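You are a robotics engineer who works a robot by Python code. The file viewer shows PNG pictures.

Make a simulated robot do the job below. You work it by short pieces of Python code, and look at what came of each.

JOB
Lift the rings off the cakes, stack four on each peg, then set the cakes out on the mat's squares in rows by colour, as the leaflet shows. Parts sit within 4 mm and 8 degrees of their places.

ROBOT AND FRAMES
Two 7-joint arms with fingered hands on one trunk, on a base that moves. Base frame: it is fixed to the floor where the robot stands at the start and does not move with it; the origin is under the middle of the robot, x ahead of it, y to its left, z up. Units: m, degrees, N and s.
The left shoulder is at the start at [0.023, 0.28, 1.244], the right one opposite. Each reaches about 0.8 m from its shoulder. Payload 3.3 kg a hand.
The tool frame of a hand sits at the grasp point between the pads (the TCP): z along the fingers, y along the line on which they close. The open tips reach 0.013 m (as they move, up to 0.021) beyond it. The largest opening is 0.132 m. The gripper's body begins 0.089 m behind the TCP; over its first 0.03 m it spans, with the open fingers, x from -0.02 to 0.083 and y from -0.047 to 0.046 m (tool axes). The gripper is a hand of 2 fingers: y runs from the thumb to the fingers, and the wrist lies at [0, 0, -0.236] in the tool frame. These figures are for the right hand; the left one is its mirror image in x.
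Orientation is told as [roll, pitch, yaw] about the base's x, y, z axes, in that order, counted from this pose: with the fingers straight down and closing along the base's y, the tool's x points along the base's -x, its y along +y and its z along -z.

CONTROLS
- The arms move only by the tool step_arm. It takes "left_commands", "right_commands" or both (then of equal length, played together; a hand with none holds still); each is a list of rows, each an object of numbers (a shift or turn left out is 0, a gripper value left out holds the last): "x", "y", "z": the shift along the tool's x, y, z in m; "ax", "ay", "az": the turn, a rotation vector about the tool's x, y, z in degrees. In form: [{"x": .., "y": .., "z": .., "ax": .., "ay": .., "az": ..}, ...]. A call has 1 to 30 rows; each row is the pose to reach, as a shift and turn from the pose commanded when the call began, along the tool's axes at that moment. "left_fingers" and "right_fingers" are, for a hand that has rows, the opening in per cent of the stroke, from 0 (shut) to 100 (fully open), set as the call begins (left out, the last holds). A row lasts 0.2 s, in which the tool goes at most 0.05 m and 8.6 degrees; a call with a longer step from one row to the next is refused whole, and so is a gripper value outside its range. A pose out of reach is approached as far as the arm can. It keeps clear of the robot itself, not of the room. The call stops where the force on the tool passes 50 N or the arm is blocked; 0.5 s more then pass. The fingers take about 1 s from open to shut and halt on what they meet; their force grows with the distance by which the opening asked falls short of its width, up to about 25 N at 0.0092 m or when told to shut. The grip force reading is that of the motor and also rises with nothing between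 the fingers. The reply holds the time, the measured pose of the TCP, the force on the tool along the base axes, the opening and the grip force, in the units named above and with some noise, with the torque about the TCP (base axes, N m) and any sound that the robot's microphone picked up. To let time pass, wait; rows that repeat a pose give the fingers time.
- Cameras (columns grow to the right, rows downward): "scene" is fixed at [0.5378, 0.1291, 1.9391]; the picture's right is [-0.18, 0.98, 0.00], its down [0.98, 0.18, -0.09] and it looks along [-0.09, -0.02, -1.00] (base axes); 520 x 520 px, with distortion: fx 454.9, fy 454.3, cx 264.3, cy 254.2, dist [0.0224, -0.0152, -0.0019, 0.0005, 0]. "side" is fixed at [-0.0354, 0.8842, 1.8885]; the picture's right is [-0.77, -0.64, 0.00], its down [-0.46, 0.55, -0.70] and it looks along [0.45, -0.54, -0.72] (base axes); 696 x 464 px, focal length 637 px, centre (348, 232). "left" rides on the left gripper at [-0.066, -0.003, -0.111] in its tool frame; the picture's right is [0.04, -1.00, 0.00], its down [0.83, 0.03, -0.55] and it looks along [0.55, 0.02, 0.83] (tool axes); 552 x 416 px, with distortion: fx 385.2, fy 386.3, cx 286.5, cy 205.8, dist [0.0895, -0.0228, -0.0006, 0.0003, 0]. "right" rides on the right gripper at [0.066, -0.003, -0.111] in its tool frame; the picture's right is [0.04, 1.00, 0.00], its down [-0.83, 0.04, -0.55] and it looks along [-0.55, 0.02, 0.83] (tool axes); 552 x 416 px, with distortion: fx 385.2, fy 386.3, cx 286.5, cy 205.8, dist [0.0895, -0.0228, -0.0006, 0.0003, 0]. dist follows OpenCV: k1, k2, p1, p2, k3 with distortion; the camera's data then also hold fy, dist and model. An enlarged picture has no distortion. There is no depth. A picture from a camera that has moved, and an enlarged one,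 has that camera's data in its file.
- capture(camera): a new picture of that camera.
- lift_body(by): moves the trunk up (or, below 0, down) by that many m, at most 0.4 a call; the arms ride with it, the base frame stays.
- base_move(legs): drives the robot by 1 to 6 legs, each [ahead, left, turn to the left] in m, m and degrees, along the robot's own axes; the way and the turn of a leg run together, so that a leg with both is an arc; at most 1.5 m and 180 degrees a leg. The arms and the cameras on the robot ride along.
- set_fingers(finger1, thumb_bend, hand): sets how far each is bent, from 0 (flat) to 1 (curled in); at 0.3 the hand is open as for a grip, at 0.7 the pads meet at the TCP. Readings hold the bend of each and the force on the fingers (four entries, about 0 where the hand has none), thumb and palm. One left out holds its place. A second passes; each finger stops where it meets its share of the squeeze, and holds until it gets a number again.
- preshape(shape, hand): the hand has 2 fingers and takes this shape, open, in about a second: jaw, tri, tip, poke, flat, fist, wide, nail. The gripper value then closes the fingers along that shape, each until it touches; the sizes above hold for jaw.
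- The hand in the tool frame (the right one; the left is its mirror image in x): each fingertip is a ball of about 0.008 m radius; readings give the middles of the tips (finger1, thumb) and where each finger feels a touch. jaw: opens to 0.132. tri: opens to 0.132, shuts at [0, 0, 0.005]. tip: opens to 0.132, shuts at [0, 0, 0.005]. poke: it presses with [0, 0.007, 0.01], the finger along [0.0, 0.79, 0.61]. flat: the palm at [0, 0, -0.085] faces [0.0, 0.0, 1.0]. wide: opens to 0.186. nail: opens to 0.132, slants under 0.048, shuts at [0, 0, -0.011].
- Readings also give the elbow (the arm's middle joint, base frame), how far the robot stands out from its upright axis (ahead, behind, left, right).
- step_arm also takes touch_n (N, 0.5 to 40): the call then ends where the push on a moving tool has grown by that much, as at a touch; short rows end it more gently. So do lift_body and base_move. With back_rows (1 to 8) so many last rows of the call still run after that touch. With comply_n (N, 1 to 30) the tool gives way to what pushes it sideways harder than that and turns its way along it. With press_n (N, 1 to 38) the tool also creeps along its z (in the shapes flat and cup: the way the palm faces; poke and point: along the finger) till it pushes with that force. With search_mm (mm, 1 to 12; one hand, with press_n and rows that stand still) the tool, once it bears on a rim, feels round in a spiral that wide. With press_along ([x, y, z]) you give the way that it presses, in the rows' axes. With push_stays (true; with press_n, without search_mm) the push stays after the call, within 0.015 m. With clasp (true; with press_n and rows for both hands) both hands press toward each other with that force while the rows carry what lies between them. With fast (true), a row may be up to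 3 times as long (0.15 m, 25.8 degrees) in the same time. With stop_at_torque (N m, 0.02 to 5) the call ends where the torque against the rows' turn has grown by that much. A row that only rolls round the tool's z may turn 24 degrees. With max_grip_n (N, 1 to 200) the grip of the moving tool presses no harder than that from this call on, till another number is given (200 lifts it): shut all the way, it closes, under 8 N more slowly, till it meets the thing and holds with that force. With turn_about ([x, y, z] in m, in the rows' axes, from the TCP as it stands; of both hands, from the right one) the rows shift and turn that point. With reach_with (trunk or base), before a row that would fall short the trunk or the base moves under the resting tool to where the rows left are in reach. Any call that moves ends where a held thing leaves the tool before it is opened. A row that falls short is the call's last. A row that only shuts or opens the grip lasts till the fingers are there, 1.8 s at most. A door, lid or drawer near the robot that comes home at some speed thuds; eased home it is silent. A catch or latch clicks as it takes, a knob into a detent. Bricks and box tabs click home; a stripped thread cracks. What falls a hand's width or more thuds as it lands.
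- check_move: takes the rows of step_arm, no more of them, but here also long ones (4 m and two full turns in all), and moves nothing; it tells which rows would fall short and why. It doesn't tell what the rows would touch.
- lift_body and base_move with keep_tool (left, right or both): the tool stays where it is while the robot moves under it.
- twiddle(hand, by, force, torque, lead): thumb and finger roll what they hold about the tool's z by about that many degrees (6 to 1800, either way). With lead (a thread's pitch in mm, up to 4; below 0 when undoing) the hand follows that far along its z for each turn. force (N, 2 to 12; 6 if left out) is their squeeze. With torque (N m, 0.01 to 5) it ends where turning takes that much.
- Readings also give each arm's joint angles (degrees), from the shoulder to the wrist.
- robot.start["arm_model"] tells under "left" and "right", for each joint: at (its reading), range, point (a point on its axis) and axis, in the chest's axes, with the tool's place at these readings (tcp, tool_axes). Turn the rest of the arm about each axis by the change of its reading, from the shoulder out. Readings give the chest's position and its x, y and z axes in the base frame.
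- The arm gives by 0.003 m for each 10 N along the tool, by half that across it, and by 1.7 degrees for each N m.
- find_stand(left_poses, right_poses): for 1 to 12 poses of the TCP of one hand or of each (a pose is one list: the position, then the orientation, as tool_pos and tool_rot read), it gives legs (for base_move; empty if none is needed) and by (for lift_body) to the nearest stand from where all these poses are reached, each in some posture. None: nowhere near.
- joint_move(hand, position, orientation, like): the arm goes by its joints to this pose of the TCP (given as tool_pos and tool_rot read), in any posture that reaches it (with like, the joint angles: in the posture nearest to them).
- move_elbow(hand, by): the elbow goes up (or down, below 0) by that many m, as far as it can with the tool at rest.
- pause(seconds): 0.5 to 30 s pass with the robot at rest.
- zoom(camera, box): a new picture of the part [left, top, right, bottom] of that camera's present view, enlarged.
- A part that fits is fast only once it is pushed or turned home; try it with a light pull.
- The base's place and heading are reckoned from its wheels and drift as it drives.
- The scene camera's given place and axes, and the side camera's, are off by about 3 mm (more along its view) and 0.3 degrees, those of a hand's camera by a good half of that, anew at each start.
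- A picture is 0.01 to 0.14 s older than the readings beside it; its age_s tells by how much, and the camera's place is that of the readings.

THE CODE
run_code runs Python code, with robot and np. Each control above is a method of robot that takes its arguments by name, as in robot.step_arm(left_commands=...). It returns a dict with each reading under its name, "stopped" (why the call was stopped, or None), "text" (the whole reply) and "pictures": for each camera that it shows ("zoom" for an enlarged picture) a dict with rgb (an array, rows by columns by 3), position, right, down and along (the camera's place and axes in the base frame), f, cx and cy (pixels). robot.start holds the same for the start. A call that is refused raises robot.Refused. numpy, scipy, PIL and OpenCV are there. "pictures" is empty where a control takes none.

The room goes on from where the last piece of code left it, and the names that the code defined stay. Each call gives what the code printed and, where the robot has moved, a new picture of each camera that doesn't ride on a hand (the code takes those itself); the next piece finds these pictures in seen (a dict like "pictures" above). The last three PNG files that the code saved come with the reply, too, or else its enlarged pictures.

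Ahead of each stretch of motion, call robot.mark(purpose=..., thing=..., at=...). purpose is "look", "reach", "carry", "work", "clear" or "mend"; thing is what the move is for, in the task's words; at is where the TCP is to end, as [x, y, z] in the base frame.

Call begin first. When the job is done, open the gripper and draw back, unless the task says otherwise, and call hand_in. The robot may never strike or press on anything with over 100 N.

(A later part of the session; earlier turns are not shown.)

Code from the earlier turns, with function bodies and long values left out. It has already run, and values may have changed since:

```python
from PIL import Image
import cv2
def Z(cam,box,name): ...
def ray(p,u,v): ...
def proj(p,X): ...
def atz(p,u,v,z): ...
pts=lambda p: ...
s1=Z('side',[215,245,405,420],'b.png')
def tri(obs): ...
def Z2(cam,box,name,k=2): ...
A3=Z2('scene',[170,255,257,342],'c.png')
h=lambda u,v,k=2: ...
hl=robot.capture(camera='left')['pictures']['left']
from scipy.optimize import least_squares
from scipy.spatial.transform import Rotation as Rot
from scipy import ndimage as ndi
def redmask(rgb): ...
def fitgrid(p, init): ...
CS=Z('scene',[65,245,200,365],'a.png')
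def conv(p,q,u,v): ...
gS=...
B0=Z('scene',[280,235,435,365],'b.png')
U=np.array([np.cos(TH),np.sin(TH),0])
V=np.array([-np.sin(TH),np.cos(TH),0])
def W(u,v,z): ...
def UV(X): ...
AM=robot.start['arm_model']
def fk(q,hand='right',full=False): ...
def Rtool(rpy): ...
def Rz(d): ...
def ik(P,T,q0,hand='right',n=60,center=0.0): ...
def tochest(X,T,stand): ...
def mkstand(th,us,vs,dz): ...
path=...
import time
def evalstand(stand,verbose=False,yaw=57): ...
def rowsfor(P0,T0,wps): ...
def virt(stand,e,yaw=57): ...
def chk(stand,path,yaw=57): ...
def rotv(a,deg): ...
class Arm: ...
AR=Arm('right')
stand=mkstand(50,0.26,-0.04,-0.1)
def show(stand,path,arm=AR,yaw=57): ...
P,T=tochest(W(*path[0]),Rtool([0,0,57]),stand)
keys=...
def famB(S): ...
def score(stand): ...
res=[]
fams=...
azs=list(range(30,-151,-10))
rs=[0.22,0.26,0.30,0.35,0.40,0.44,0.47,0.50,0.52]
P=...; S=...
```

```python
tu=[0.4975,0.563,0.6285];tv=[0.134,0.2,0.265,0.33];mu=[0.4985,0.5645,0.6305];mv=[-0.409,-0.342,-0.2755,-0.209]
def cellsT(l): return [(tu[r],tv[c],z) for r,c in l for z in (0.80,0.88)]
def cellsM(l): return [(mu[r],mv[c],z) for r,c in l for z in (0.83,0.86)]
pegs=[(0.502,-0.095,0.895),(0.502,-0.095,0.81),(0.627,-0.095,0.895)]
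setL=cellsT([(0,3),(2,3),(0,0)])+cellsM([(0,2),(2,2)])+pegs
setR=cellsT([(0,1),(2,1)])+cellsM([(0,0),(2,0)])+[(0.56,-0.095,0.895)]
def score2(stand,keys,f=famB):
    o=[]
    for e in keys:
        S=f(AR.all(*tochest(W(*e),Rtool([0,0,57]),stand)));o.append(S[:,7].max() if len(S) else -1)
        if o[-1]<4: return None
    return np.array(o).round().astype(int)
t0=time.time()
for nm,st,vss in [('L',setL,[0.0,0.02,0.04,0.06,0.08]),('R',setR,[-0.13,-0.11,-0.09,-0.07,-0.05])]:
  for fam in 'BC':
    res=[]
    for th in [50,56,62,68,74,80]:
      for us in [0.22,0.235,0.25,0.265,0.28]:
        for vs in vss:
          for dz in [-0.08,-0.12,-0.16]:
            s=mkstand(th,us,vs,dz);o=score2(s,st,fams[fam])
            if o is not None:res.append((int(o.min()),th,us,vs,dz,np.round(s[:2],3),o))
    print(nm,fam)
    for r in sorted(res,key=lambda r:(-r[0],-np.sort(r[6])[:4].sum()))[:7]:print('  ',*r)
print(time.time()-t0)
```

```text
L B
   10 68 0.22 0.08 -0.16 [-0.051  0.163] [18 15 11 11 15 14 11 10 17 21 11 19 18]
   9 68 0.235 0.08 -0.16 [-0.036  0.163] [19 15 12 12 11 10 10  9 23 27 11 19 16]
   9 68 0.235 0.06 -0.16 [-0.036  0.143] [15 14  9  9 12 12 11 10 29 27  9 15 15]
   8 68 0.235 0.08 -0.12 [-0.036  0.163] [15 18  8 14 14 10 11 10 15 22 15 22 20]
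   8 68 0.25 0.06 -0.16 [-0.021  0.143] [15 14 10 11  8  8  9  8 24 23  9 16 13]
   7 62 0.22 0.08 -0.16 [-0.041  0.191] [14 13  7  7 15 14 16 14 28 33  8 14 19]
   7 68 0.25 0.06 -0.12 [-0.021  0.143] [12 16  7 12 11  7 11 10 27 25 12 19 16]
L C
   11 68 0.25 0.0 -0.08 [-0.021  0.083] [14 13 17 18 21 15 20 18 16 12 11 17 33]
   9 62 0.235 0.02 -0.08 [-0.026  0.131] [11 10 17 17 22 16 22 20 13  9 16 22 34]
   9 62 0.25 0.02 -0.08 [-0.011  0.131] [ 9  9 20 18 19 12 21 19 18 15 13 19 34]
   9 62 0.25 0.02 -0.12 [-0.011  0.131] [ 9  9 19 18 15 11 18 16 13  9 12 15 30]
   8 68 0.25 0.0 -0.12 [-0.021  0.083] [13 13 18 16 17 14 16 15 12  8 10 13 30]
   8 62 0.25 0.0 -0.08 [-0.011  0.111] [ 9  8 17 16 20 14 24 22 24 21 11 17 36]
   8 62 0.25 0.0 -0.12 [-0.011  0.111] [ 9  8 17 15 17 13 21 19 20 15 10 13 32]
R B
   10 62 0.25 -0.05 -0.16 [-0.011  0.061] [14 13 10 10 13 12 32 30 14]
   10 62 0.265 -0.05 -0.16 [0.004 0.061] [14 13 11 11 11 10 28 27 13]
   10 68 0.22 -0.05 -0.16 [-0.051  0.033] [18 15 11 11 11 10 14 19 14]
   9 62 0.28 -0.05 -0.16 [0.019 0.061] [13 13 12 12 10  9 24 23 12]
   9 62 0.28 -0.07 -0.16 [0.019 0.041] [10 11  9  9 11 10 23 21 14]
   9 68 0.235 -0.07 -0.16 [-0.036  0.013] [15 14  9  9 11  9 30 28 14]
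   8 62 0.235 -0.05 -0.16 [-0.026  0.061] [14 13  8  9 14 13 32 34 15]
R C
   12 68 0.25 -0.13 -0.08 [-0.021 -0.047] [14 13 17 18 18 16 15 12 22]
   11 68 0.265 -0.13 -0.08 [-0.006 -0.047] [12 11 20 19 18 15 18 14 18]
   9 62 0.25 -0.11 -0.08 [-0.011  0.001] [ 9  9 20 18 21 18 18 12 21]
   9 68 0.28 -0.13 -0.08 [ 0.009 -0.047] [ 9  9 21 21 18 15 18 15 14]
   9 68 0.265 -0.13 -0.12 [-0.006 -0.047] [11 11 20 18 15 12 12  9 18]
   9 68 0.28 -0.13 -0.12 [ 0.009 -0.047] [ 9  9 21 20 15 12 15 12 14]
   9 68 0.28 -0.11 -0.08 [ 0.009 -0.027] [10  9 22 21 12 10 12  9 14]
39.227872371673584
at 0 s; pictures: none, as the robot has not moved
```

```python
PL0=np.array(robot.start['left_tool_pos']);TL0=Rtool(robot.start['left_tool_rot'])
def chkL(stand,path,yaw=57):
    u,v,hd,dz=stand;w=[]
    for e in path:
        P=Rz(-hd)@(W(*e)-W(u,v,0))-[0,0,dz];P[1]*=-1;P+=np.array([-0.0017,0.0026,0])
        w.append((P,Rtool([0,0,180-(yaw-hd)])))
    pre=[(PL0*0.5+w[0][0]*0.5,Rtool([0,0,-80]))]
    r=robot.check_move(left_commands=rowsfor(PL0,TL0,pre+w));return r['text'].split('\n')[0]
def trip(c,m):
    a=(tu[c[0]],tv[c[1]]);b=(mu[m[0]],mv[m[1]])
    return [a+(0.885,),a+(0.80,),a+(0.88,),(0.57,0.02,0.895),(0.57,-0.14,0.895),b+(0.87,),b+(0.83,),b+(0.87,),(0.57,-0.14,0.895),(0.57,0.02,0.895)]
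def rtrip(c,k):
    a=(tu[c[0]],tv[c[1]]);b=[(0.502,-0.095),(0.627,-0.095)][k]
    return [a+(0.885,),a+(0.80,),a+(0.88,),b+(0.895,),b+(0.81,),b+(0.895,)]
st0=[(tu[0],tv[0],0.9)]
for th,us,vs,dz in [(62,0.24,0.07,-0.16),(65,0.25,0.06,-0.15),(68,0.25,0.06,-0.14)]:
    s=mkstand(th,us,vs,dz);print(th,us,vs,dz,np.round(s,3))
    print('  ',chkL(s,st0+rtrip((0,0),0)+rtrip((0,3),0)+rtrip((2,3),1)))
    print('  ',chkL(s,st0+trip((1,2),(0,2))+trip((0,3),(2,3))))
    print('  ',chkL(s,st0+trip((2,3),(1,3))+trip((2,2),(2,2))))
for th,us,vs,dz in [(62,0.265,-0.05,-0.16),(65,0.255,-0.06,-0.15)]:
    s=mkstand(th,us,vs,dz);print(th,us,vs,dz,np.round(s,3))
    print('  ',chkL(s,st0+trip((0,0),(0,0))+trip((2,1),(0,1))))
    print('  ',chkL(s,st0+trip((0,1),(2,1))+trip((1,0),(2,0))))
```

```text
62 0.24 0.07 -0.16 [-0.021  0.181 74.03  -0.16 ]
   left hand would fall short: row 1, 2, 3, 4, 5, 6, 7, 8, 9, 10, 11, 12, 13, 14, 15, 16, 17, 18, 19, 20 (row 1: joint 2, 7 at its end (1 is at the shoulder); short by 0.035 m and 30.0 degrees; another posture of the arm reaches the last pose; with reach_with the robot looks for a place from which the rows are in reach)
   left hand would fall short: row 1, 2, 3, 4, 5, 6, 7, 8, 9, 10, 11, 12, 13, 14, 15, 16, 17, 18, 19, 20, 21, 22 (row 1: joint 2, 7 at its end (1 is at the shoulder); short by 0.035 m and 30.0 degrees; another posture of the arm reaches the last pose; with reach_with the robot looks for a place from which the rows are in reach)
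   left hand would fall short: row 1, 2, 3, 4, 5, 6, 7, 8, 9, 10, 11, 12, 13, 14, 15, 16, 17, 18, 19, 20, 21, 22 (row 1: joint 2, 7 at its end (1 is at the shoulder); short by 0.035 m and 30.0 degrees; another posture of the arm reaches the last pose; with reach_with the robot looks for a place from which the rows are in reach)
65 0.25 0.06 -0.15 [-0.017  0.157 77.03  -0.15 ]
   left hand would fall short: row 1, 2, 3, 4, 5, 6, 7, 8, 9, 10, 11, 12, 13, 14, 15, 16, 17, 18, 19, 20 (row 1: joint 2, 7 at its end (1 is at the shoulder); short by 0.035 m and 29.0 degrees; another posture of the arm reaches the last pose; with reach_with the robot looks for a place from which the rows are in reach)
   left hand would fall short: row 1, 2, 3, 4, 5, 6, 7, 8, 9, 10, 11, 12, 13, 14, 15, 16, 17, 18, 19, 20, 21, 22 (row 1: joint 2, 7 at its end (1 is at the shoulder); short by 0.035 m and 29.0 degrees; another posture of the arm reaches the last pose; with reach_with the robot looks for a place from which the rows are in reach)
   left hand would fall short: row 1, 2, 3, 4, 5, 6, 7, 8, 9, 10, 11, 12, 13, 14, 15, 16, 17, 18, 19, 20, 21, 22 (row 1: joint 2, 7 at its end (1 is at the shoulder); short by 0.035 m and 29.0 degrees; another posture of the arm reaches the last pose; with reach_with the robot looks for a place from which the rows are in reach)
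68 0.25 0.06 -0.14 [-0.021  0.143 80.03  -0.14 ]
   left hand would fall short: row 1, 2, 3, 4, 5, 6, 7, 8, 9, 10, 11, 12, 13, 14, 15, 16, 17, 18, 19, 20 (row 1: joint 2, 7 at its end (1 is at the shoulder); short by 0.037 m and 30.0 degrees; another posture of the arm reaches the last pose; with reach_with the robot looks for a place from which the rows are in reach)
   left hand would fall short: row 1, 2, 3, 4, 5, 6, 7, 8, 9, 10, 11, 12, 13, 14, 15, 16, 17, 18, 19, 20, 21, 22 (row 1: joint 2, 7 at its end (1 is at the shoulder); short by 0.037 m and 30.0 degrees; another posture of the arm reaches the last pose; with reach_with the robot looks for a place from which the rows are in reach)
   left hand would fall short: row 1, 2, 3, 4, 5, 6, 7, 8, 9, 10, 11, 12, 13, 14, 15, 16, 17, 18, 19, 20, 21, 22 (row 1: joint 2, 7 at its end (1 is at the shoulder); short by 0.037 m and 30.0 degrees; another posture of the arm reaches the last pose; with reach_with the robot looks for a place from which the rows are in reach)
62 0.265 -0.05 -0.16 [ 0.004  0.061 74.03  -0.16 ]
   left hand would fall short: row 1, 2, 3, 4, 5, 6, 7, 8, 9, 10, 11, 12, 13, 14, 15, 16, 17, 18, 19, 20, 21, 22 (row 1: joint 2, 7 at its end (1 is at the shoulder); short by 0.015 m and 26.0 degrees; another posture of the arm reaches the last pose; with reach_with the robot looks for a place from which the rows are in reach)
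   left hand would fall short: row 1, 2, 3, 4, 5, 6, 7, 8, 9, 10, 11, 12, 13, 14, 15, 16, 17, 18, 19, 20, 21, 22 (row 1: joint 2, 7 at its end (1 is at the shoulder); short by 0.015 m and 26.0 degrees; another posture of the arm reaches the last pose; with reach_with the robot looks for a place from which the rows are in reach)
65 0.255 -0.06 -0.15 [-0.012  0.037 77.03  -0.15 ]
   left hand would fall short: row 1, 2, 3, 4, 5, 6, 7, 8, 9, 10, 11, 12, 13, 14, 15, 16, 17, 18, 19, 20, 21, 22 (row 1: joint 2, 7 at its end (1 is at the shoulder); short by 0.014 m and 27.0 degrees; another posture of the arm reaches the last pose; with reach_with the robot looks for a place from which the rows are in reach)
   left hand would fall short: row 1, 2, 3, 4, 5, 6, 7, 8, 9, 10, 11, 12, 13, 14, 15, 16, 17, 18, 19, 20, 21, 22 (row 1: joint 2, 7 at its end (1 is at the shoulder); short by 0.014 m and 27.0 degrees; another posture of the arm reaches the last pose; with reach_with the robot looks for a place from which the rows are in reach)
at 0 s; pictures: scene, side
```

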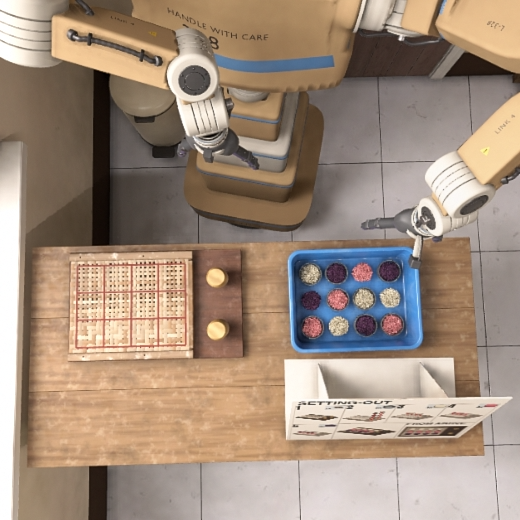

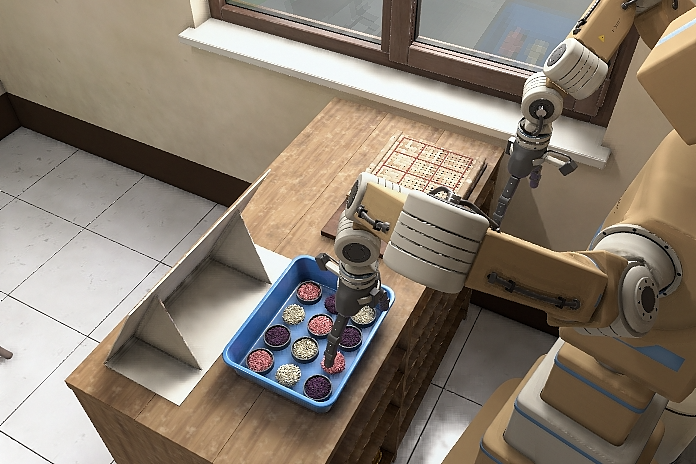

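```python
def chkL(stand,path,yaw=57):
    u,v,hd,dz=stand;w=[]
    for e in path:
        P=Rz(-hd)@(W(*e)-W(u,v,0))-[0,0,dz];P[1]*=-1;P+=np.array([-0.0017,0.0026,0])
        w.append((P,Rtool([0,0,180-(yaw-hd)])))
    pre=[(PL0*0.6+w[0][0]*0.4,Rtool([0,0,80])),(PL0*0.3+w[0][0]*0.7,Rtool([0,0,160]))]
    r=robot.check_move(left_commands=rowsfor(PL0,TL0,pre+w));return r['text'].split('\n')[0][:230]
for th,us,vs,dz in [(62,0.24,0.07,-0.16),(65,0.25,0.06,-0.15),(68,0.25,0.06,-0.14)]:
    s=mkstand(th,us,vs,dz);print(th,us,vs,dz,np.round(s,3))
    print('  ',chkL(s,st0+rtrip((0,0),0)+rtrip((0,3),0)+rtrip((2,3),1)))
    print('  ',chkL(s,st0+trip((1,2),(0,2))+trip((0,3),(2,3))))
    print('  ',chkL(s,st0+trip((2,3),(1,3))+trip((2,2),(2,2))))
for th,us,vs,dz in [(62,0.265,-0.05,-0.16),(65,0.255,-0.06,-0.15)]:
    s=mkstand(th,us,vs,dz);print(th,us,vs,dz,np.round(s,3))
    print('  ',chkL(s,st0+trip((0,0),(0,0))+trip((2,1),(0,1))))
    print('  ',chkL(s,st0+trip((0,1),(2,1))+trip((1,0),(2,0))))
```

```text
62 0.24 0.07 -0.16 [-0.021  0.181 74.03  -0.16 ]
   left hand would fall short: row 3, 4, 5, 6, 7, 8, 9, 10, 11, 12, 13, 14, 15, 16, 17, 18, 19, 20, 21 (row 3: joint 7 at its end (1 is at the shoulder); short by 0.023 m and 128.0 degrees; another posture of the arm reaches the last
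   left hand would fall short: row 3, 4, 5, 6, 7, 8, 9, 10, 11, 12, 13, 14, 15, 16, 17, 18, 19, 20, 21, 22, 23 (row 3: joint 7 at its end (1 is at the shoulder); short by 0.023 m and 128.0 degrees; another posture of the arm reaches 
   left hand would fall short: row 3, 4, 5, 6, 7, 8, 9, 10, 11, 12, 13, 14, 15, 16, 17, 18, 19, 20, 21, 22, 23 (row 3: joint 7 at its end (1 is at the shoulder); short by 0.023 m and 128.0 degrees; another posture of the arm reaches 
65 0.25 0.06 -0.15 [-0.017  0.157 77.03  -0.15 ]
   left hand would fall short: row 3, 4, 5, 6, 7, 8, 9, 10, 11, 12, 13, 14, 15, 16, 17, 18, 19, 20, 21 (row 3: joint 7 at its end (1 is at the shoulder); short by 0.022 m and 125.0 degrees; another posture of the arm reaches the last
   left hand would fall short: row 3, 4, 5, 6, 7, 8, 9, 10, 11, 12, 13, 14, 15, 16, 17, 18, 19, 20, 21, 22, 23 (row 3: joint 7 at its end (1 is at the shoulder); short by 0.022 m and 125.0 degrees; another posture of the arm reaches 
   left hand would fall short: row 3, 4, 5, 6, 7, 8, 9, 10, 11, 12, 13, 14, 15, 16, 17, 18, 19, 20, 21, 22, 23 (row 3: joint 7 at its end (1 is at the shoulder); short by 0.022 m and 125.0 degrees; another posture of the arm reaches 
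68 0.25 0.06 -0.14 [-0.021  0.143 80.03  -0.14 ]
   left hand would fall short: row 3, 4, 5, 6, 7, 8, 9, 10, 11, 12, 13, 14, 15, 16, 17, 18, 19, 20, 21 (row 3: joint 7 at its end (1 is at the shoulder); short by 0.024 m and 124.0 degrees; another posture of the arm reaches the last
   left hand would fall short: row 3, 4, 5, 6, 7, 8, 9, 10, 11, 12, 13, 14, 15, 16, 17, 18, 19, 20, 21, 22, 23 (row 3: joint 7 at its end (1 is at the shoulder); short by 0.024 m and 124.0 degrees; another posture of the arm reaches 
   left hand would fall short: row 3, 4, 5, 6, 7, 8, 9, 10, 11, 12, 13, 14, 15, 16, 17, 18, 19, 20, 21, 22, 23 (row 3: joint 7 at its end (1 is at the shoulder); short by 0.024 m and 124.0 degrees; another posture of the arm reaches 
62 0.265 -0.05 -0.16 [ 0.004  0.061 74.03  -0.16 ]
   left hand would fall short: row 3, 4, 5, 6, 7, 8, 9, 10, 11, 12, 13, 14, 15, 16, 17, 18, 19, 20, 21, 22, 23 (row 3: joint 2, 7 at its end (1 is at the shoulder); short by 0.009 m and 110.0 degrees; another posture of the arm reach
   left hand would fall short: row 3, 4, 5, 6, 7, 8, 9, 10, 11, 12, 13, 14, 15, 16, 17, 18, 19, 20, 21, 22, 23 (row 3: joint 2, 7 at its end (1 is at the shoulder); short by 0.009 m and 110.0 degrees; another posture of the arm reach
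65 0.255 -0.06 -0.15 [-0.012  0.037 77.03  -0.15 ]
   left hand would fall short: row 3, 4, 5, 6, 7, 8, 9, 10, 11, 12, 13, 14, 15, 16, 17, 18, 19, 20, 21, 22, 23 (row 3: joint 2, 7 at its end (1 is at the shoulder); short by 0.009 m and 111.0 degrees; another posture of the arm reach
   left hand would fall short: row 3, 4, 5, 6, 7, 8, 9, 10, 11, 12, 13, 14, 15, 16, 17, 18, 19, 20, 21, 22, 23 (row 3: joint 2, 7 at its end (1 is at the shoulder); short by 0.009 m and 111.0 degrees; another posture of the arm reach
at 0 s; pictures: scene, side
```

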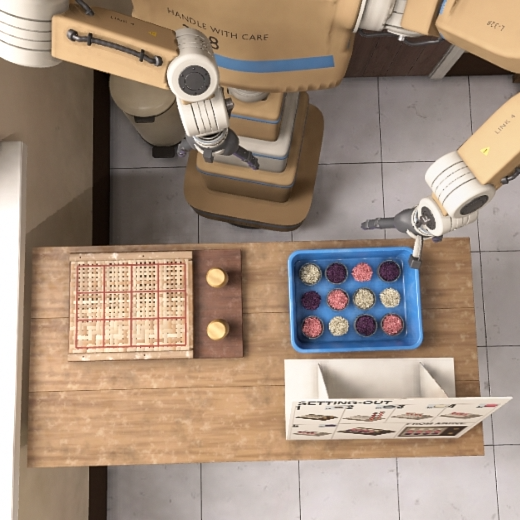

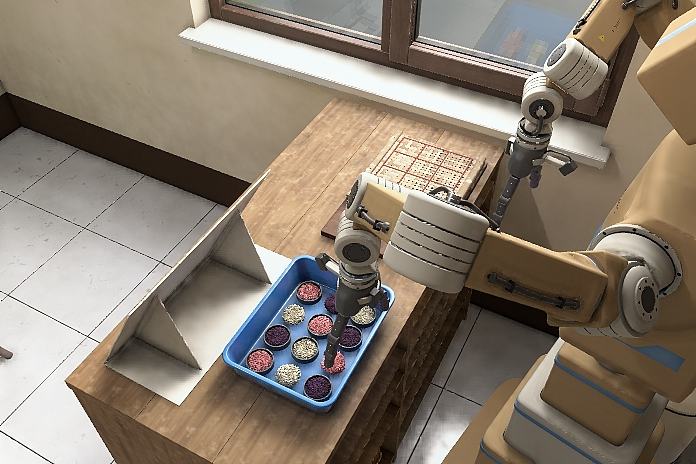

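```python
def chkL(stand,path,yaw=57):
    u,v,hd,dz=stand;w=[]
    for e in path:
        P=Rz(-hd)@(W(*e)-W(u,v,0))-[0,0,dz];P[1]*=-1;P+=np.array([-0.0017,0.0026,0])
        w.append((P,Rtool([0,0,140])))
    r=robot.check_move(left_commands=rowsfor(PL0,TL0,w));return r['text'].split('\n')[0][:230]
for th,us,vs,dz in [(62,0.24,0.07,-0.16),(65,0.25,0.06,-0.15),(68,0.25,0.06,-0.14)]:
    s=mkstand(th,us,vs,dz);print(th,us,vs,dz,np.round(s,3))
    print('  ',chkL(s,st0+rtrip((0,0),0)+rtrip((0,3),0)+rtrip((2,3),1)))
    print('  ',chkL(s,st0+trip((1,2),(0,2))+trip((0,3),(2,3))))
    print('  ',chkL(s,st0+trip((2,3),(1,3))+trip((2,2),(2,2))))
for th,us,vs,dz in [(62,0.265,-0.05,-0.16),(65,0.255,-0.06,-0.15)]:
    s=mkstand(th,us,vs,dz);print(th,us,vs,dz,np.round(s,3))
    print('  ',chkL(s,st0+trip((0,0),(0,0))+trip((2,1),(0,1))))
    print('  ',chkL(s,st0+trip((0,1),(2,1))+trip((1,0),(2,0))))
```

```text
62 0.24 0.07 -0.16 [-0.021  0.181 74.03  -0.16 ]
   every row is in reach
   every row is in reach
   every row is in reach
65 0.25 0.06 -0.15 [-0.017  0.157 77.03  -0.15 ]
   left hand would fall short: row 5, 7, 11, 13 (row 5: joint 2, 5 at its end (1 is at the shoulder); short by 0.005 m and 0.0 degrees; another posture of the arm reaches the last pose; with reach_with the robot looks for a place fro
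   left hand would fall short: row 7, 8, 9, 10 (row 7: joint 2, 5 at its end (1 is at the shoulder); short by 0.064 m and 0.0 degrees; another posture of the arm reaches the last pose; with reach_with the robot looks for a place from
   every row is in reach
68 0.25 0.06 -0.14 [-0.021  0.143 80.03  -0.14 ]
   left hand would fall short: row 5, 7, 11, 13 (row 5: joint 2, 5 at its end (1 is at the shoulder); short by 0.023 m and 0.0 degrees; another posture of the arm reaches the last pose; with reach_with the robot looks for a place fro
   left hand would fall short: row 7, 8, 9, 10 (row 7: joint 2, 5 at its end (1 is at the shoulder); short by 0.093 m and 0.0 degrees; another posture of the arm reaches the last pose; with reach_with the robot looks for a place from
   every row is in reach
62 0.265 -0.05 -0.16 [ 0.004  0.061 74.03  -0.16 ]
   left hand would fall short: row 7, 8, 9, 10, 17, 18, 19, 20 (row 7: joint 2, 5 at its end (1 is at the shoulder); short by 0.127 m and 0.0 degrees; another posture of the arm reaches the last pose; with reach_with the robot looks 
   every row is in reach
65 0.255 -0.06 -0.15 [-0.012  0.037 77.03  -0.15 ]
   left hand would fall short: row 7, 8, 9, 10, 17, 18, 19, 20 (row 7: joint 2, 5 at its end (1 is at the shoulder); short by 0.127 m and 0.0 degrees; another posture of the arm reaches the last pose; with reach_with the robot looks 
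   every row is in reach
at 0 s; pictures: scene, side
```

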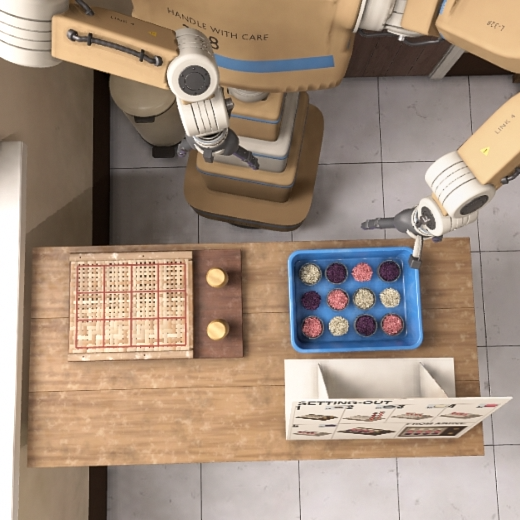

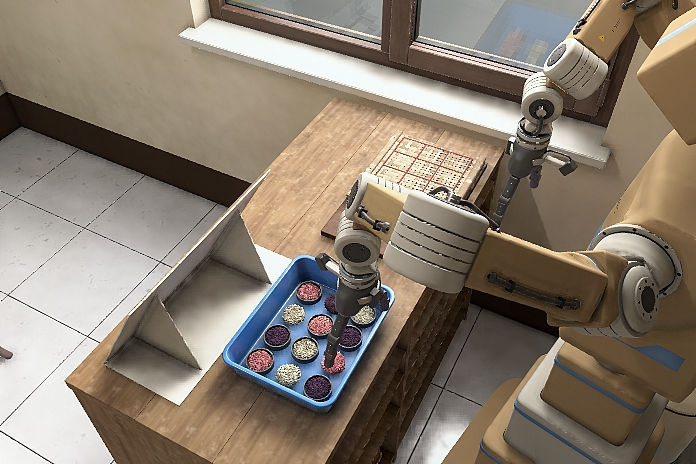

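```python
def okk(t): return 'ok' if t.startswith('every') else t[28:60].split('(')[0][:14]
t0=time.time()
for th in [54,58,62]:
  for us in [0.22,0.24]:
    for dz in [-0.12,-0.17]:
      line=f'{th} {us} {dz} ub={mkstand(th,us,0,0)[0]:.3f} L:'
      for vs in [0.06,0.09]:
        s=mkstand(th,us,vs,dz)
        line+=str([okk(chkL(s,st0+rtrip((0,0),0)+rtrip((0,3),0)+rtrip((2,3),1))),okk(chkL(s,st0+trip((1,2),(0,2))+trip((2,3),(2,2))))])
      line+=' R:'
      for vs in [-0.09,-0.06]:
        s=mkstand(th,us,vs,dz)
        line+=str([okk(chkL(s,st0+trip((0,1),(0,0))+trip((2,1),(2,0))))])
      print(line)
      if time.time()-t0>200:break
print(time.time()-t0)
```

```text
54 0.22 -0.12 ub=-0.023 L:['row 15, 16 ', 'row 12, 13, 14']['ok', 'ok'] R:['row 12, 13, 14']['row 13 ']
54 0.22 -0.17 ub=-0.023 L:['row 14, 15, 16', 'row 12, 13, 14']['ok', 'ok'] R:['row 12, 13, 14']['row 12, 14 ']
54 0.24 -0.12 ub=-0.003 L:['row 15 ', 'row 13 ']['ok', 'ok'] R:['row 12, 13, 14']['ok']
54 0.24 -0.17 ub=-0.003 L:['ok', 'ok']['ok', 'ok'] R:['row 12, 13, 14']['ok']
58 0.22 -0.12 ub=-0.033 L:['row 15 ', 'row 13 ']['ok', 'ok'] R:['row 12, 13, 14']['ok']
58 0.22 -0.17 ub=-0.033 L:['row 14, 16 ', 'row 12, 14 ']['ok', 'ok'] R:['row 12, 13, 14']['ok']
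58 0.24 -0.12 ub=-0.013 L:['ok', 'ok']['ok', 'ok'] R:['row 13 ']['ok']
58 0.24 -0.17 ub=-0.013 L:['ok', 'ok']['ok', 'ok'] R:['row 12, 14 ']['ok']
62 0.22 -0.12 ub=-0.041 L:['ok', 'ok']['ok', 'ok'] R:['row 13 ']['ok']
62 0.22 -0.17 ub=-0.041 L:['ok', 'ok']['ok', 'ok'] R:['row 12, 13, 14']['ok']
62 0.24 -0.12 ub=-0.021 L:['ok', 'ok']['ok', 'ok'] R:['ok']['ok']
62 0.24 -0.17 ub=-0.021 L:['ok', 'ok']['ok', 'ok'] R:['ok']['ok']
67.11989665031433
at 0 s; pictures: scene, side
```

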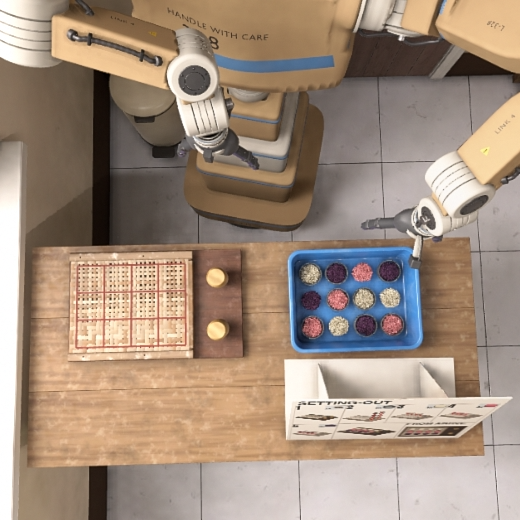

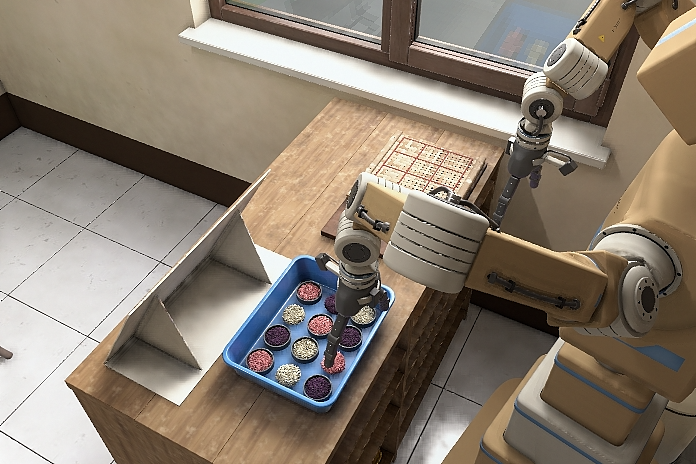

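```python
def undist(p):
    if 'dist' not in p: return p
    K=np.array([[p['f'],0,p['cx']],[0,p['fy'],p['cy']],[0,0,1]]);K2=K.copy();K2[1,1]=p['f']
    q={k:v for k,v in p.items() if k not in('dist','fy','model')};q['rgb']=cv2.undistort(p['rgb'],K,np.array(p['dist']),None,K2);return q
def rayd(p,u,v):
    K=np.array([[p['f'],0,p['cx']],[0,p['fy'],p['cy']],[0,0,1]])
    x,y=cv2.undistortPoints(np.array([[[u,v]]],float),K,np.array(p['dist']))[0,0]
    d=p['along']+x*p['right']+y*p['down'];return d/np.linalg.norm(d)
for q in [(222,262),(300,248),(385,233),(200,308),(115,278)]:
    d=rayd(hl,*q);print('door line',UV(hl['position']-d*hl['position'][2]/d[2]))
def ortho(p,u0,u1,v0,v1,z,res=0.00025):
    us=np.arange(u0,u1,res);vs=np.arange(v0,v1,res)
    X=us[:,None,None]*U+vs[None,:,None]*V+np.array([0,0,z])
    m=proj(p,X).astype(np.float32)
    return cv2.remap(p['rgb'],m[...,0],m[...,1],cv2.INTER_CUBIC)
TS={}
for r in range(3):
    for c in range(4):
        u,v=proj(undist(seen['scene']),W(tu[r],tv[c],0.80))
        TS[r,c]=robot.zoom(camera='scene',box=[int(u-43),int(v-43),int(u+44),int(v+44)])['pictures']['zoom']
TD={}
for r in range(3):
    for c in range(4):
        u,v=proj(seen['side'],W(tu[r],tv[c],0.80))
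        TD[r,c]=robot.zoom(camera='side',box=[int(u-58),int(v-39),int(u+58),int(v+38)])['pictures']['zoom']
Image.fromarray(ortho(B0,0.42,0.71,0.05,0.41,0.790,0.0003)).save('a.png')
Image.fromarray(ortho(B0,0.42,0.71,0.05,0.41,0.842,0.0003)).save('b.png')
Image.fromarray(ortho(s1,0.42,0.71,0.05,0.41,0.842,0.0003)).save('c.png')
```

```text
door line [-0.4066  0.7777  0.    ]
door line [-0.4142  0.4754  0.    ]
door line [-0.4216  0.1643  0.    ]
door line [-0.6203  0.9486  0.    ]
door line [-0.3783  1.1993  0.    ]
at 0 s; pictures: a.png, b.png, c.png
```

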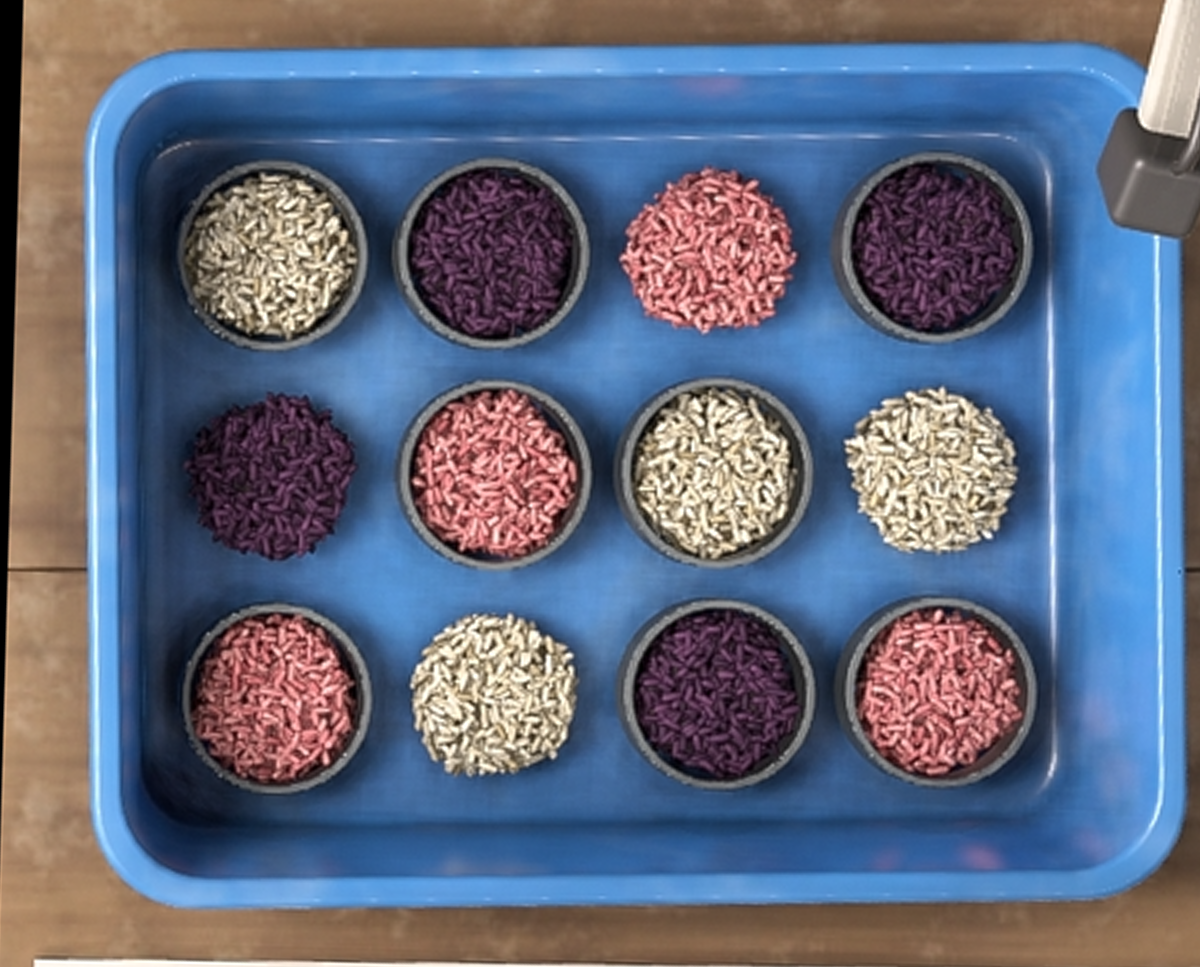

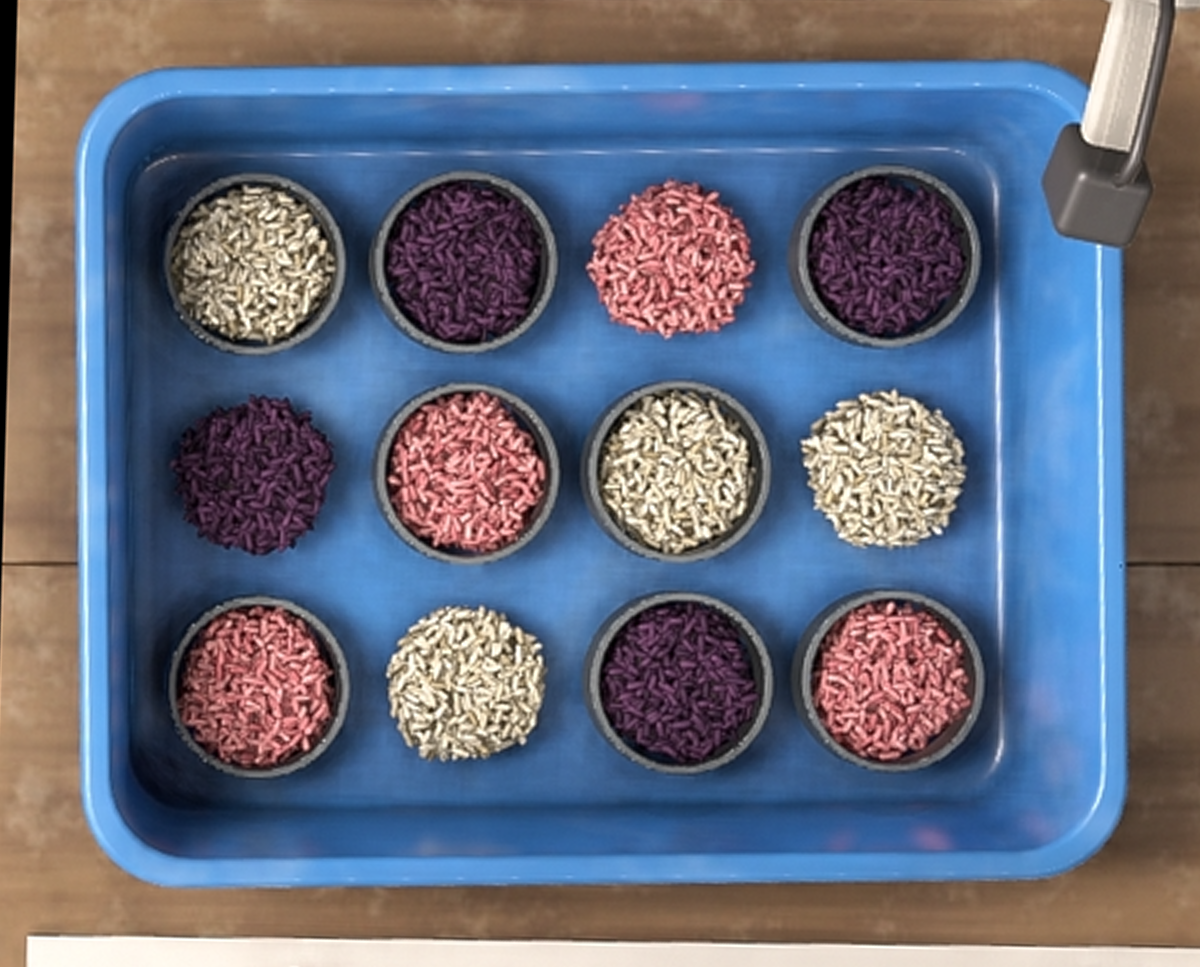

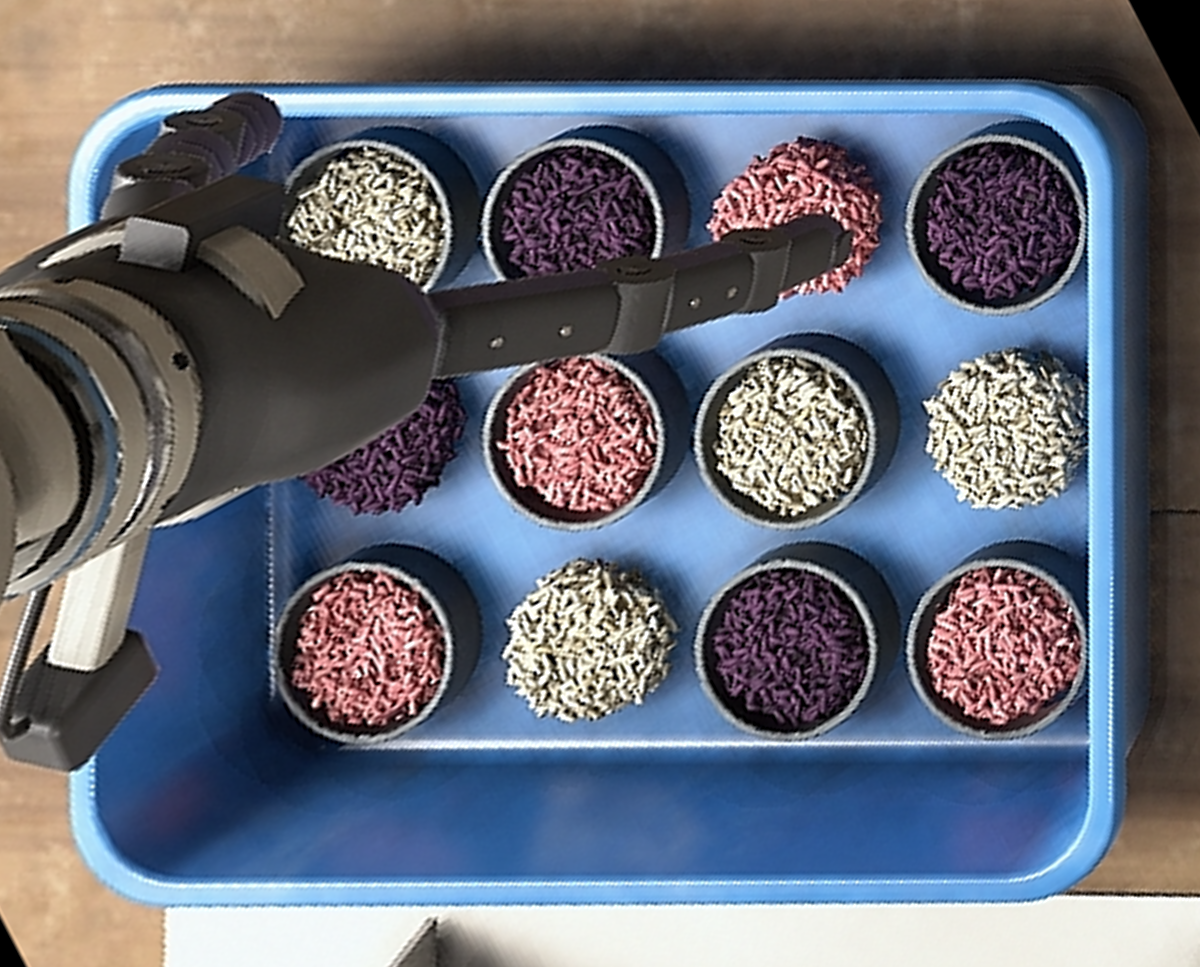

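```python
RINGS=[(0,0),(0,1),(0,3),(1,1),(1,2),(2,0),(2,2),(2,3)]
def polar(p,cu,cv,z,rs,n=120):
    a=np.arange(n)*2*np.pi/n
    X=(cu+rs[None,:]*np.cos(a)[:,None])[...,None]*U+(cv+rs[None,:]*np.sin(a)[:,None])[...,None]*V+np.array([0,0,z])
    m=proj(p,X).astype(np.float32)
    return a,cv2.remap(p['rgb'].astype(np.float32),m[...,0],m[...,1],cv2.INTER_LINEAR,borderValue=(np.nan,)*3)
def circfit(a,r,w=None,thr=0.0006):
    ok=np.isfinite(r) if w is None else w&np.isfinite(r)
    A=np.c_[np.ones_like(a),np.cos(a),np.sin(a)]
    s=least_squares(lambda x:A[ok]@x-r[ok],[np.median(r[ok]),0,0],loss='cauchy',f_scale=thr/2,x_scale=1e-3)
    res=A@s.x-r;inl=ok&(abs(res)<thr)
    return s.x,inl.mean(),np.std(res[inl])
def fitring(p,cu,cv,z,span=0.006):
    # centre line of the light grey top rim
    for it in range(4):
        rs=np.arange(0.027-span,0.027+span,0.0001);a,I=polar(p,cu,cv,z,rs)
        g=I.mean(2);sat=I.max(2)-I.min(2)
        s=np.nan_to_num(np.minimum(g,150)-2.0*sat,nan=0)
        s=ndi.uniform_filter1d(s,3,axis=0,mode='wrap')
        k=ndi.uniform_filter1d(s,20,axis=1)-ndi.uniform_filter1d(s,40,axis=1)
        r=rs[k.argmax(1)];x,fr,sd=circfit(a,r,k.max(1)>4)
        cu+=x[1];cv+=x[2];span=max(0.0035,span*0.7)
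    return np.array([cu,cv,x[0],fr,sd])
def fitcake(p,cu,cv,z):
    for it in range(3):
        rs=np.arange(0.017,0.031,0.0001);a,I=polar(p,cu,cv,z,rs)
        blue=(I[...,2]>I[...,0]*1.35+4)&(I[...,1]>I[...,0]*1.12)
        r=rs[0]+(~blue).sum(1)*0.0001
        x,fr,sd=circfit(a,r,r<0.029,thr=0.002);cu+=x[1];cv+=x[2]
    return np.array([cu,cv,x[0],fr,sd])
SC={}
for r in range(3):
    for c in range(4):
        if (r,c) in RINGS:
            f=fitring(TS[r,c],tu[r],tv[c],0.804);g=fitring(TD[r,c],f[0],f[1],0.804)
        else:
            f=fitcake(TS[r,c],tu[r],tv[c],0.797);g=fitcake(TD[r,c],f[0],f[1],0.797)
        SC[r,c]=f;print((r,c),f,g)
print('mat');
for i in [0,3]:
    for j in [0,4]:print(i,j,UV(atz(CS,*gS(i,j),0.818)))
print(UV(atz(A3,*h(552,262),0.869)),UV(atz(A3,*h(558,900),0.869)))
```

```text
(0, 0) [0.4973 0.1304 0.0271 1.     0.0001] [0.5008 0.1325 0.0269 0.5667 0.0001]
(0, 1) [0.4967 0.1961 0.0271 1.     0.    ] [0.5007 0.1981 0.0271 0.6667 0.0001]
(0, 2) [0.4962 0.2615 0.0252 0.9417 0.0009] [0.4985 0.2654 0.026  0.7667 0.0009]
(0, 3) [0.4948 0.3273 0.027  1.     0.0001] [0.4994 0.3298 0.0271 1.     0.0001]
(1, 0) [0.563  0.1307 0.0246 0.925  0.0008] [0.5614 0.13   0.0288 0.1833 0.0004]
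(1, 1) [0.5624 0.1967 0.0271 1.     0.0001] [0.5663 0.1983 0.027  1.     0.0002]
(1, 2) [0.5618 0.2623 0.0271 1.     0.0001] [0.5659 0.2641 0.0271 1.     0.0001]
(1, 3) [0.5614 0.328  0.0249 0.9583 0.0008] [0.5658 0.3293 0.0248 0.8833 0.0008]
(2, 0) [0.6288 0.1317 0.027  1.     0.0001] [0.6323 0.1326 0.0271 0.9417 0.0002]
(2, 1) [0.6282 0.1972 0.0248 0.9667 0.0008] [0.6316 0.1995 0.0257 0.825  0.001 ]
(2, 2) [0.6275 0.263  0.0271 1.     0.    ] [0.6316 0.2643 0.027  1.     0.0001]
(2, 3) [0.6269 0.3285 0.027  1.     0.0001] [0.6312 0.33   0.027  1.     0.0001]
mat
0 0 [ 0.4647 -0.4446  0.818 ]
0 4 [ 0.4651 -0.1796  0.818 ]
3 0 [ 0.6634 -0.4448  0.818 ]
3 4 [ 0.6635 -0.1798  0.818 ]
[ 0.5022 -0.0978  0.869 ] [ 0.6265 -0.0984  0.869 ]
at 0 s; pictures: none, as the robot has not moved
```

```python
sL=mkstand(54,0.245,0.075,-0.165);print(sL)
for z in [0.93,0.95,0.97]:
    S=famB(AR.all(*tochest(W(0.55,0.18,z),Rtool([0,0,57]),sL)));print(z,len(S),S[S[:,7].argmax()].round(2) if len(S) else '')
tgt=W(sL[0],sL[1],0);d=Rz(-0.1)@(tgt-np.array([-0.0017,0.0026,0]))
hand_end=tgt+Rz(sL[2])@np.array([0.2856,-0.008,1.052])
robot.mark(purpose='reach',thing='rings on the cakes in the tray',at=[float(x) for x in hand_end])
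r=robot.base_move(legs=[[float(d[0]),float(d[1]),0],[0,0,float(sL[2]-0.1)]])
print(r['text'])
```

```text
(np.float64(0.0017580677817655432), np.float64(0.22082390891325), 66.03, -0.165)
0.93 14 [ -7.14 130.76   9.11 115.41 -69.    35.1   47.46  15.     0.07  -0.5    0.19]
0.95 13 [ -5.34 133.86   8.3  113.68 -69.    38.94  46.01  13.14   0.06  -0.49   0.2 ]
0.97 11 [ -4.46 135.36   9.83 111.23 -72.    42.03  43.52  11.64   0.06  -0.48   0.21]
time_s: 4.6
left_tool_pos: [-0.2703, 0.6885, 0.9942]
left_tool_rot: [-0.1, 0.1, 67.6]
left_contact_force: [-0.1, 0.9, -0.5]
left_ft_torque: [0.02, -0.01, 0.02]
left_finger_gap: 0.1316
left_gripper_force: 0.0
left_shape: jaw
left_bend: [0.3, 0.3]
left_finger forces: [0.0, 0.0, 0.0, 0.0, 0.0, 0.0]
left_fingertips: [[0.0, 0.074, 0.0048], [-0.0001, -0.0751, 0.0045]]
left_joint angles: [-38.1, 137.3, 23.7, 114.1, -52.4, 21.9, -122.5]
left_elbow: [-0.408, 0.5602, 1.3995]
right_tool_pos: [0.0707, 0.4739, 1.0508]
right_tool_rot: [-0.1, 0.1, 67.8]
right_contact_force: [0.3, -0.9, 0.2]
right_ft_torque: [-0.01, 0.02, -0.01]
right_finger_gap: 0.1319
right_gripper_force: 0.1
right_shape: jaw
right_bend: [0.3, 0.3]
right_finger forces: [0.0, 0.1, 0.0, 0.0, 0.1, 0.1]
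right_fingertips: [[-0.0001, 0.0738, 0.0053], [-0.0001, -0.0736, 0.0048]]
right_joint angles: [128.4, -7.9, -103.4, 103.2, -62.3, 31.8, 114.6]
right_elbow: [0.2491, 0.3684, 1.4128]
trunk travel left (down, up): [-0.525, 0.236]
robot x, y, heading: [-0.0432, 0.2117, 67.6]
stands out: [0.444, 0.298, 0.548, 0.336]
chest position: [-0.0413, 0.2215, 1.2435]
chest axes: [[0.3787, 0.9253, -0.0178], [-0.9255, 0.3788, -0.0022], [0.0047, 0.0173, 0.9998]]
at 5 s; pictures: scene, side
```

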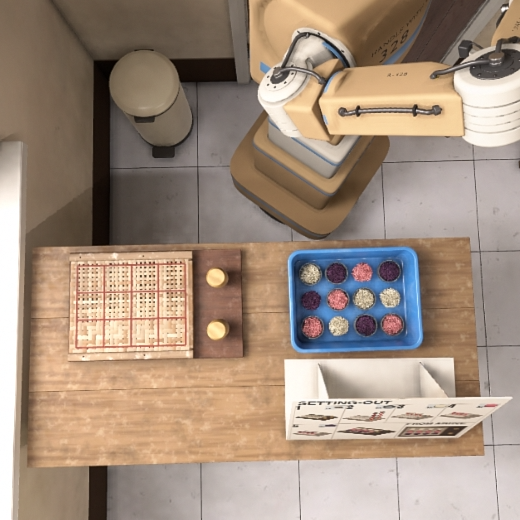

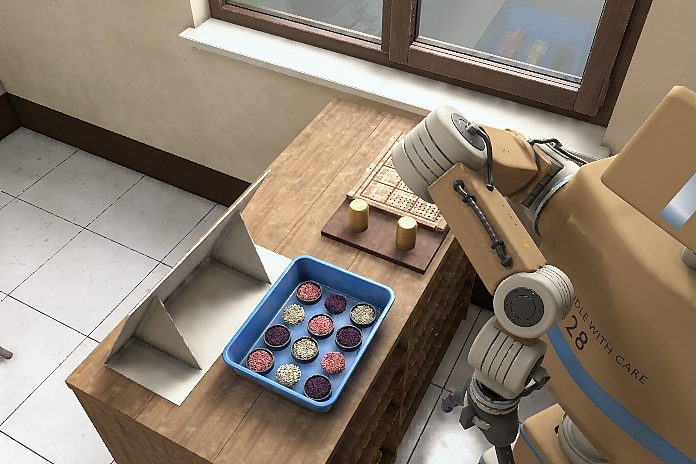

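```python
state=r
PD=Z2('side',[320,185,436,262],'a.png')
Image.fromarray(robot.capture(camera='left')['pictures']['left']['rgb']).save('b.png')
G=Z2('scene',[380,0,520,140],'c.png')
for r_ in range(3):
    for c in range(4):
        u,v=proj(seen['side'],W(tu[r_],tv[c],0.80))
        TD[r_,c]=robot.zoom(camera='side',box=[int(u-58),int(v-39),int(u+58),int(v+38)])['pictures']['zoom']
```

```text
at 5 s; pictures: a.png, b.png, c.png
```

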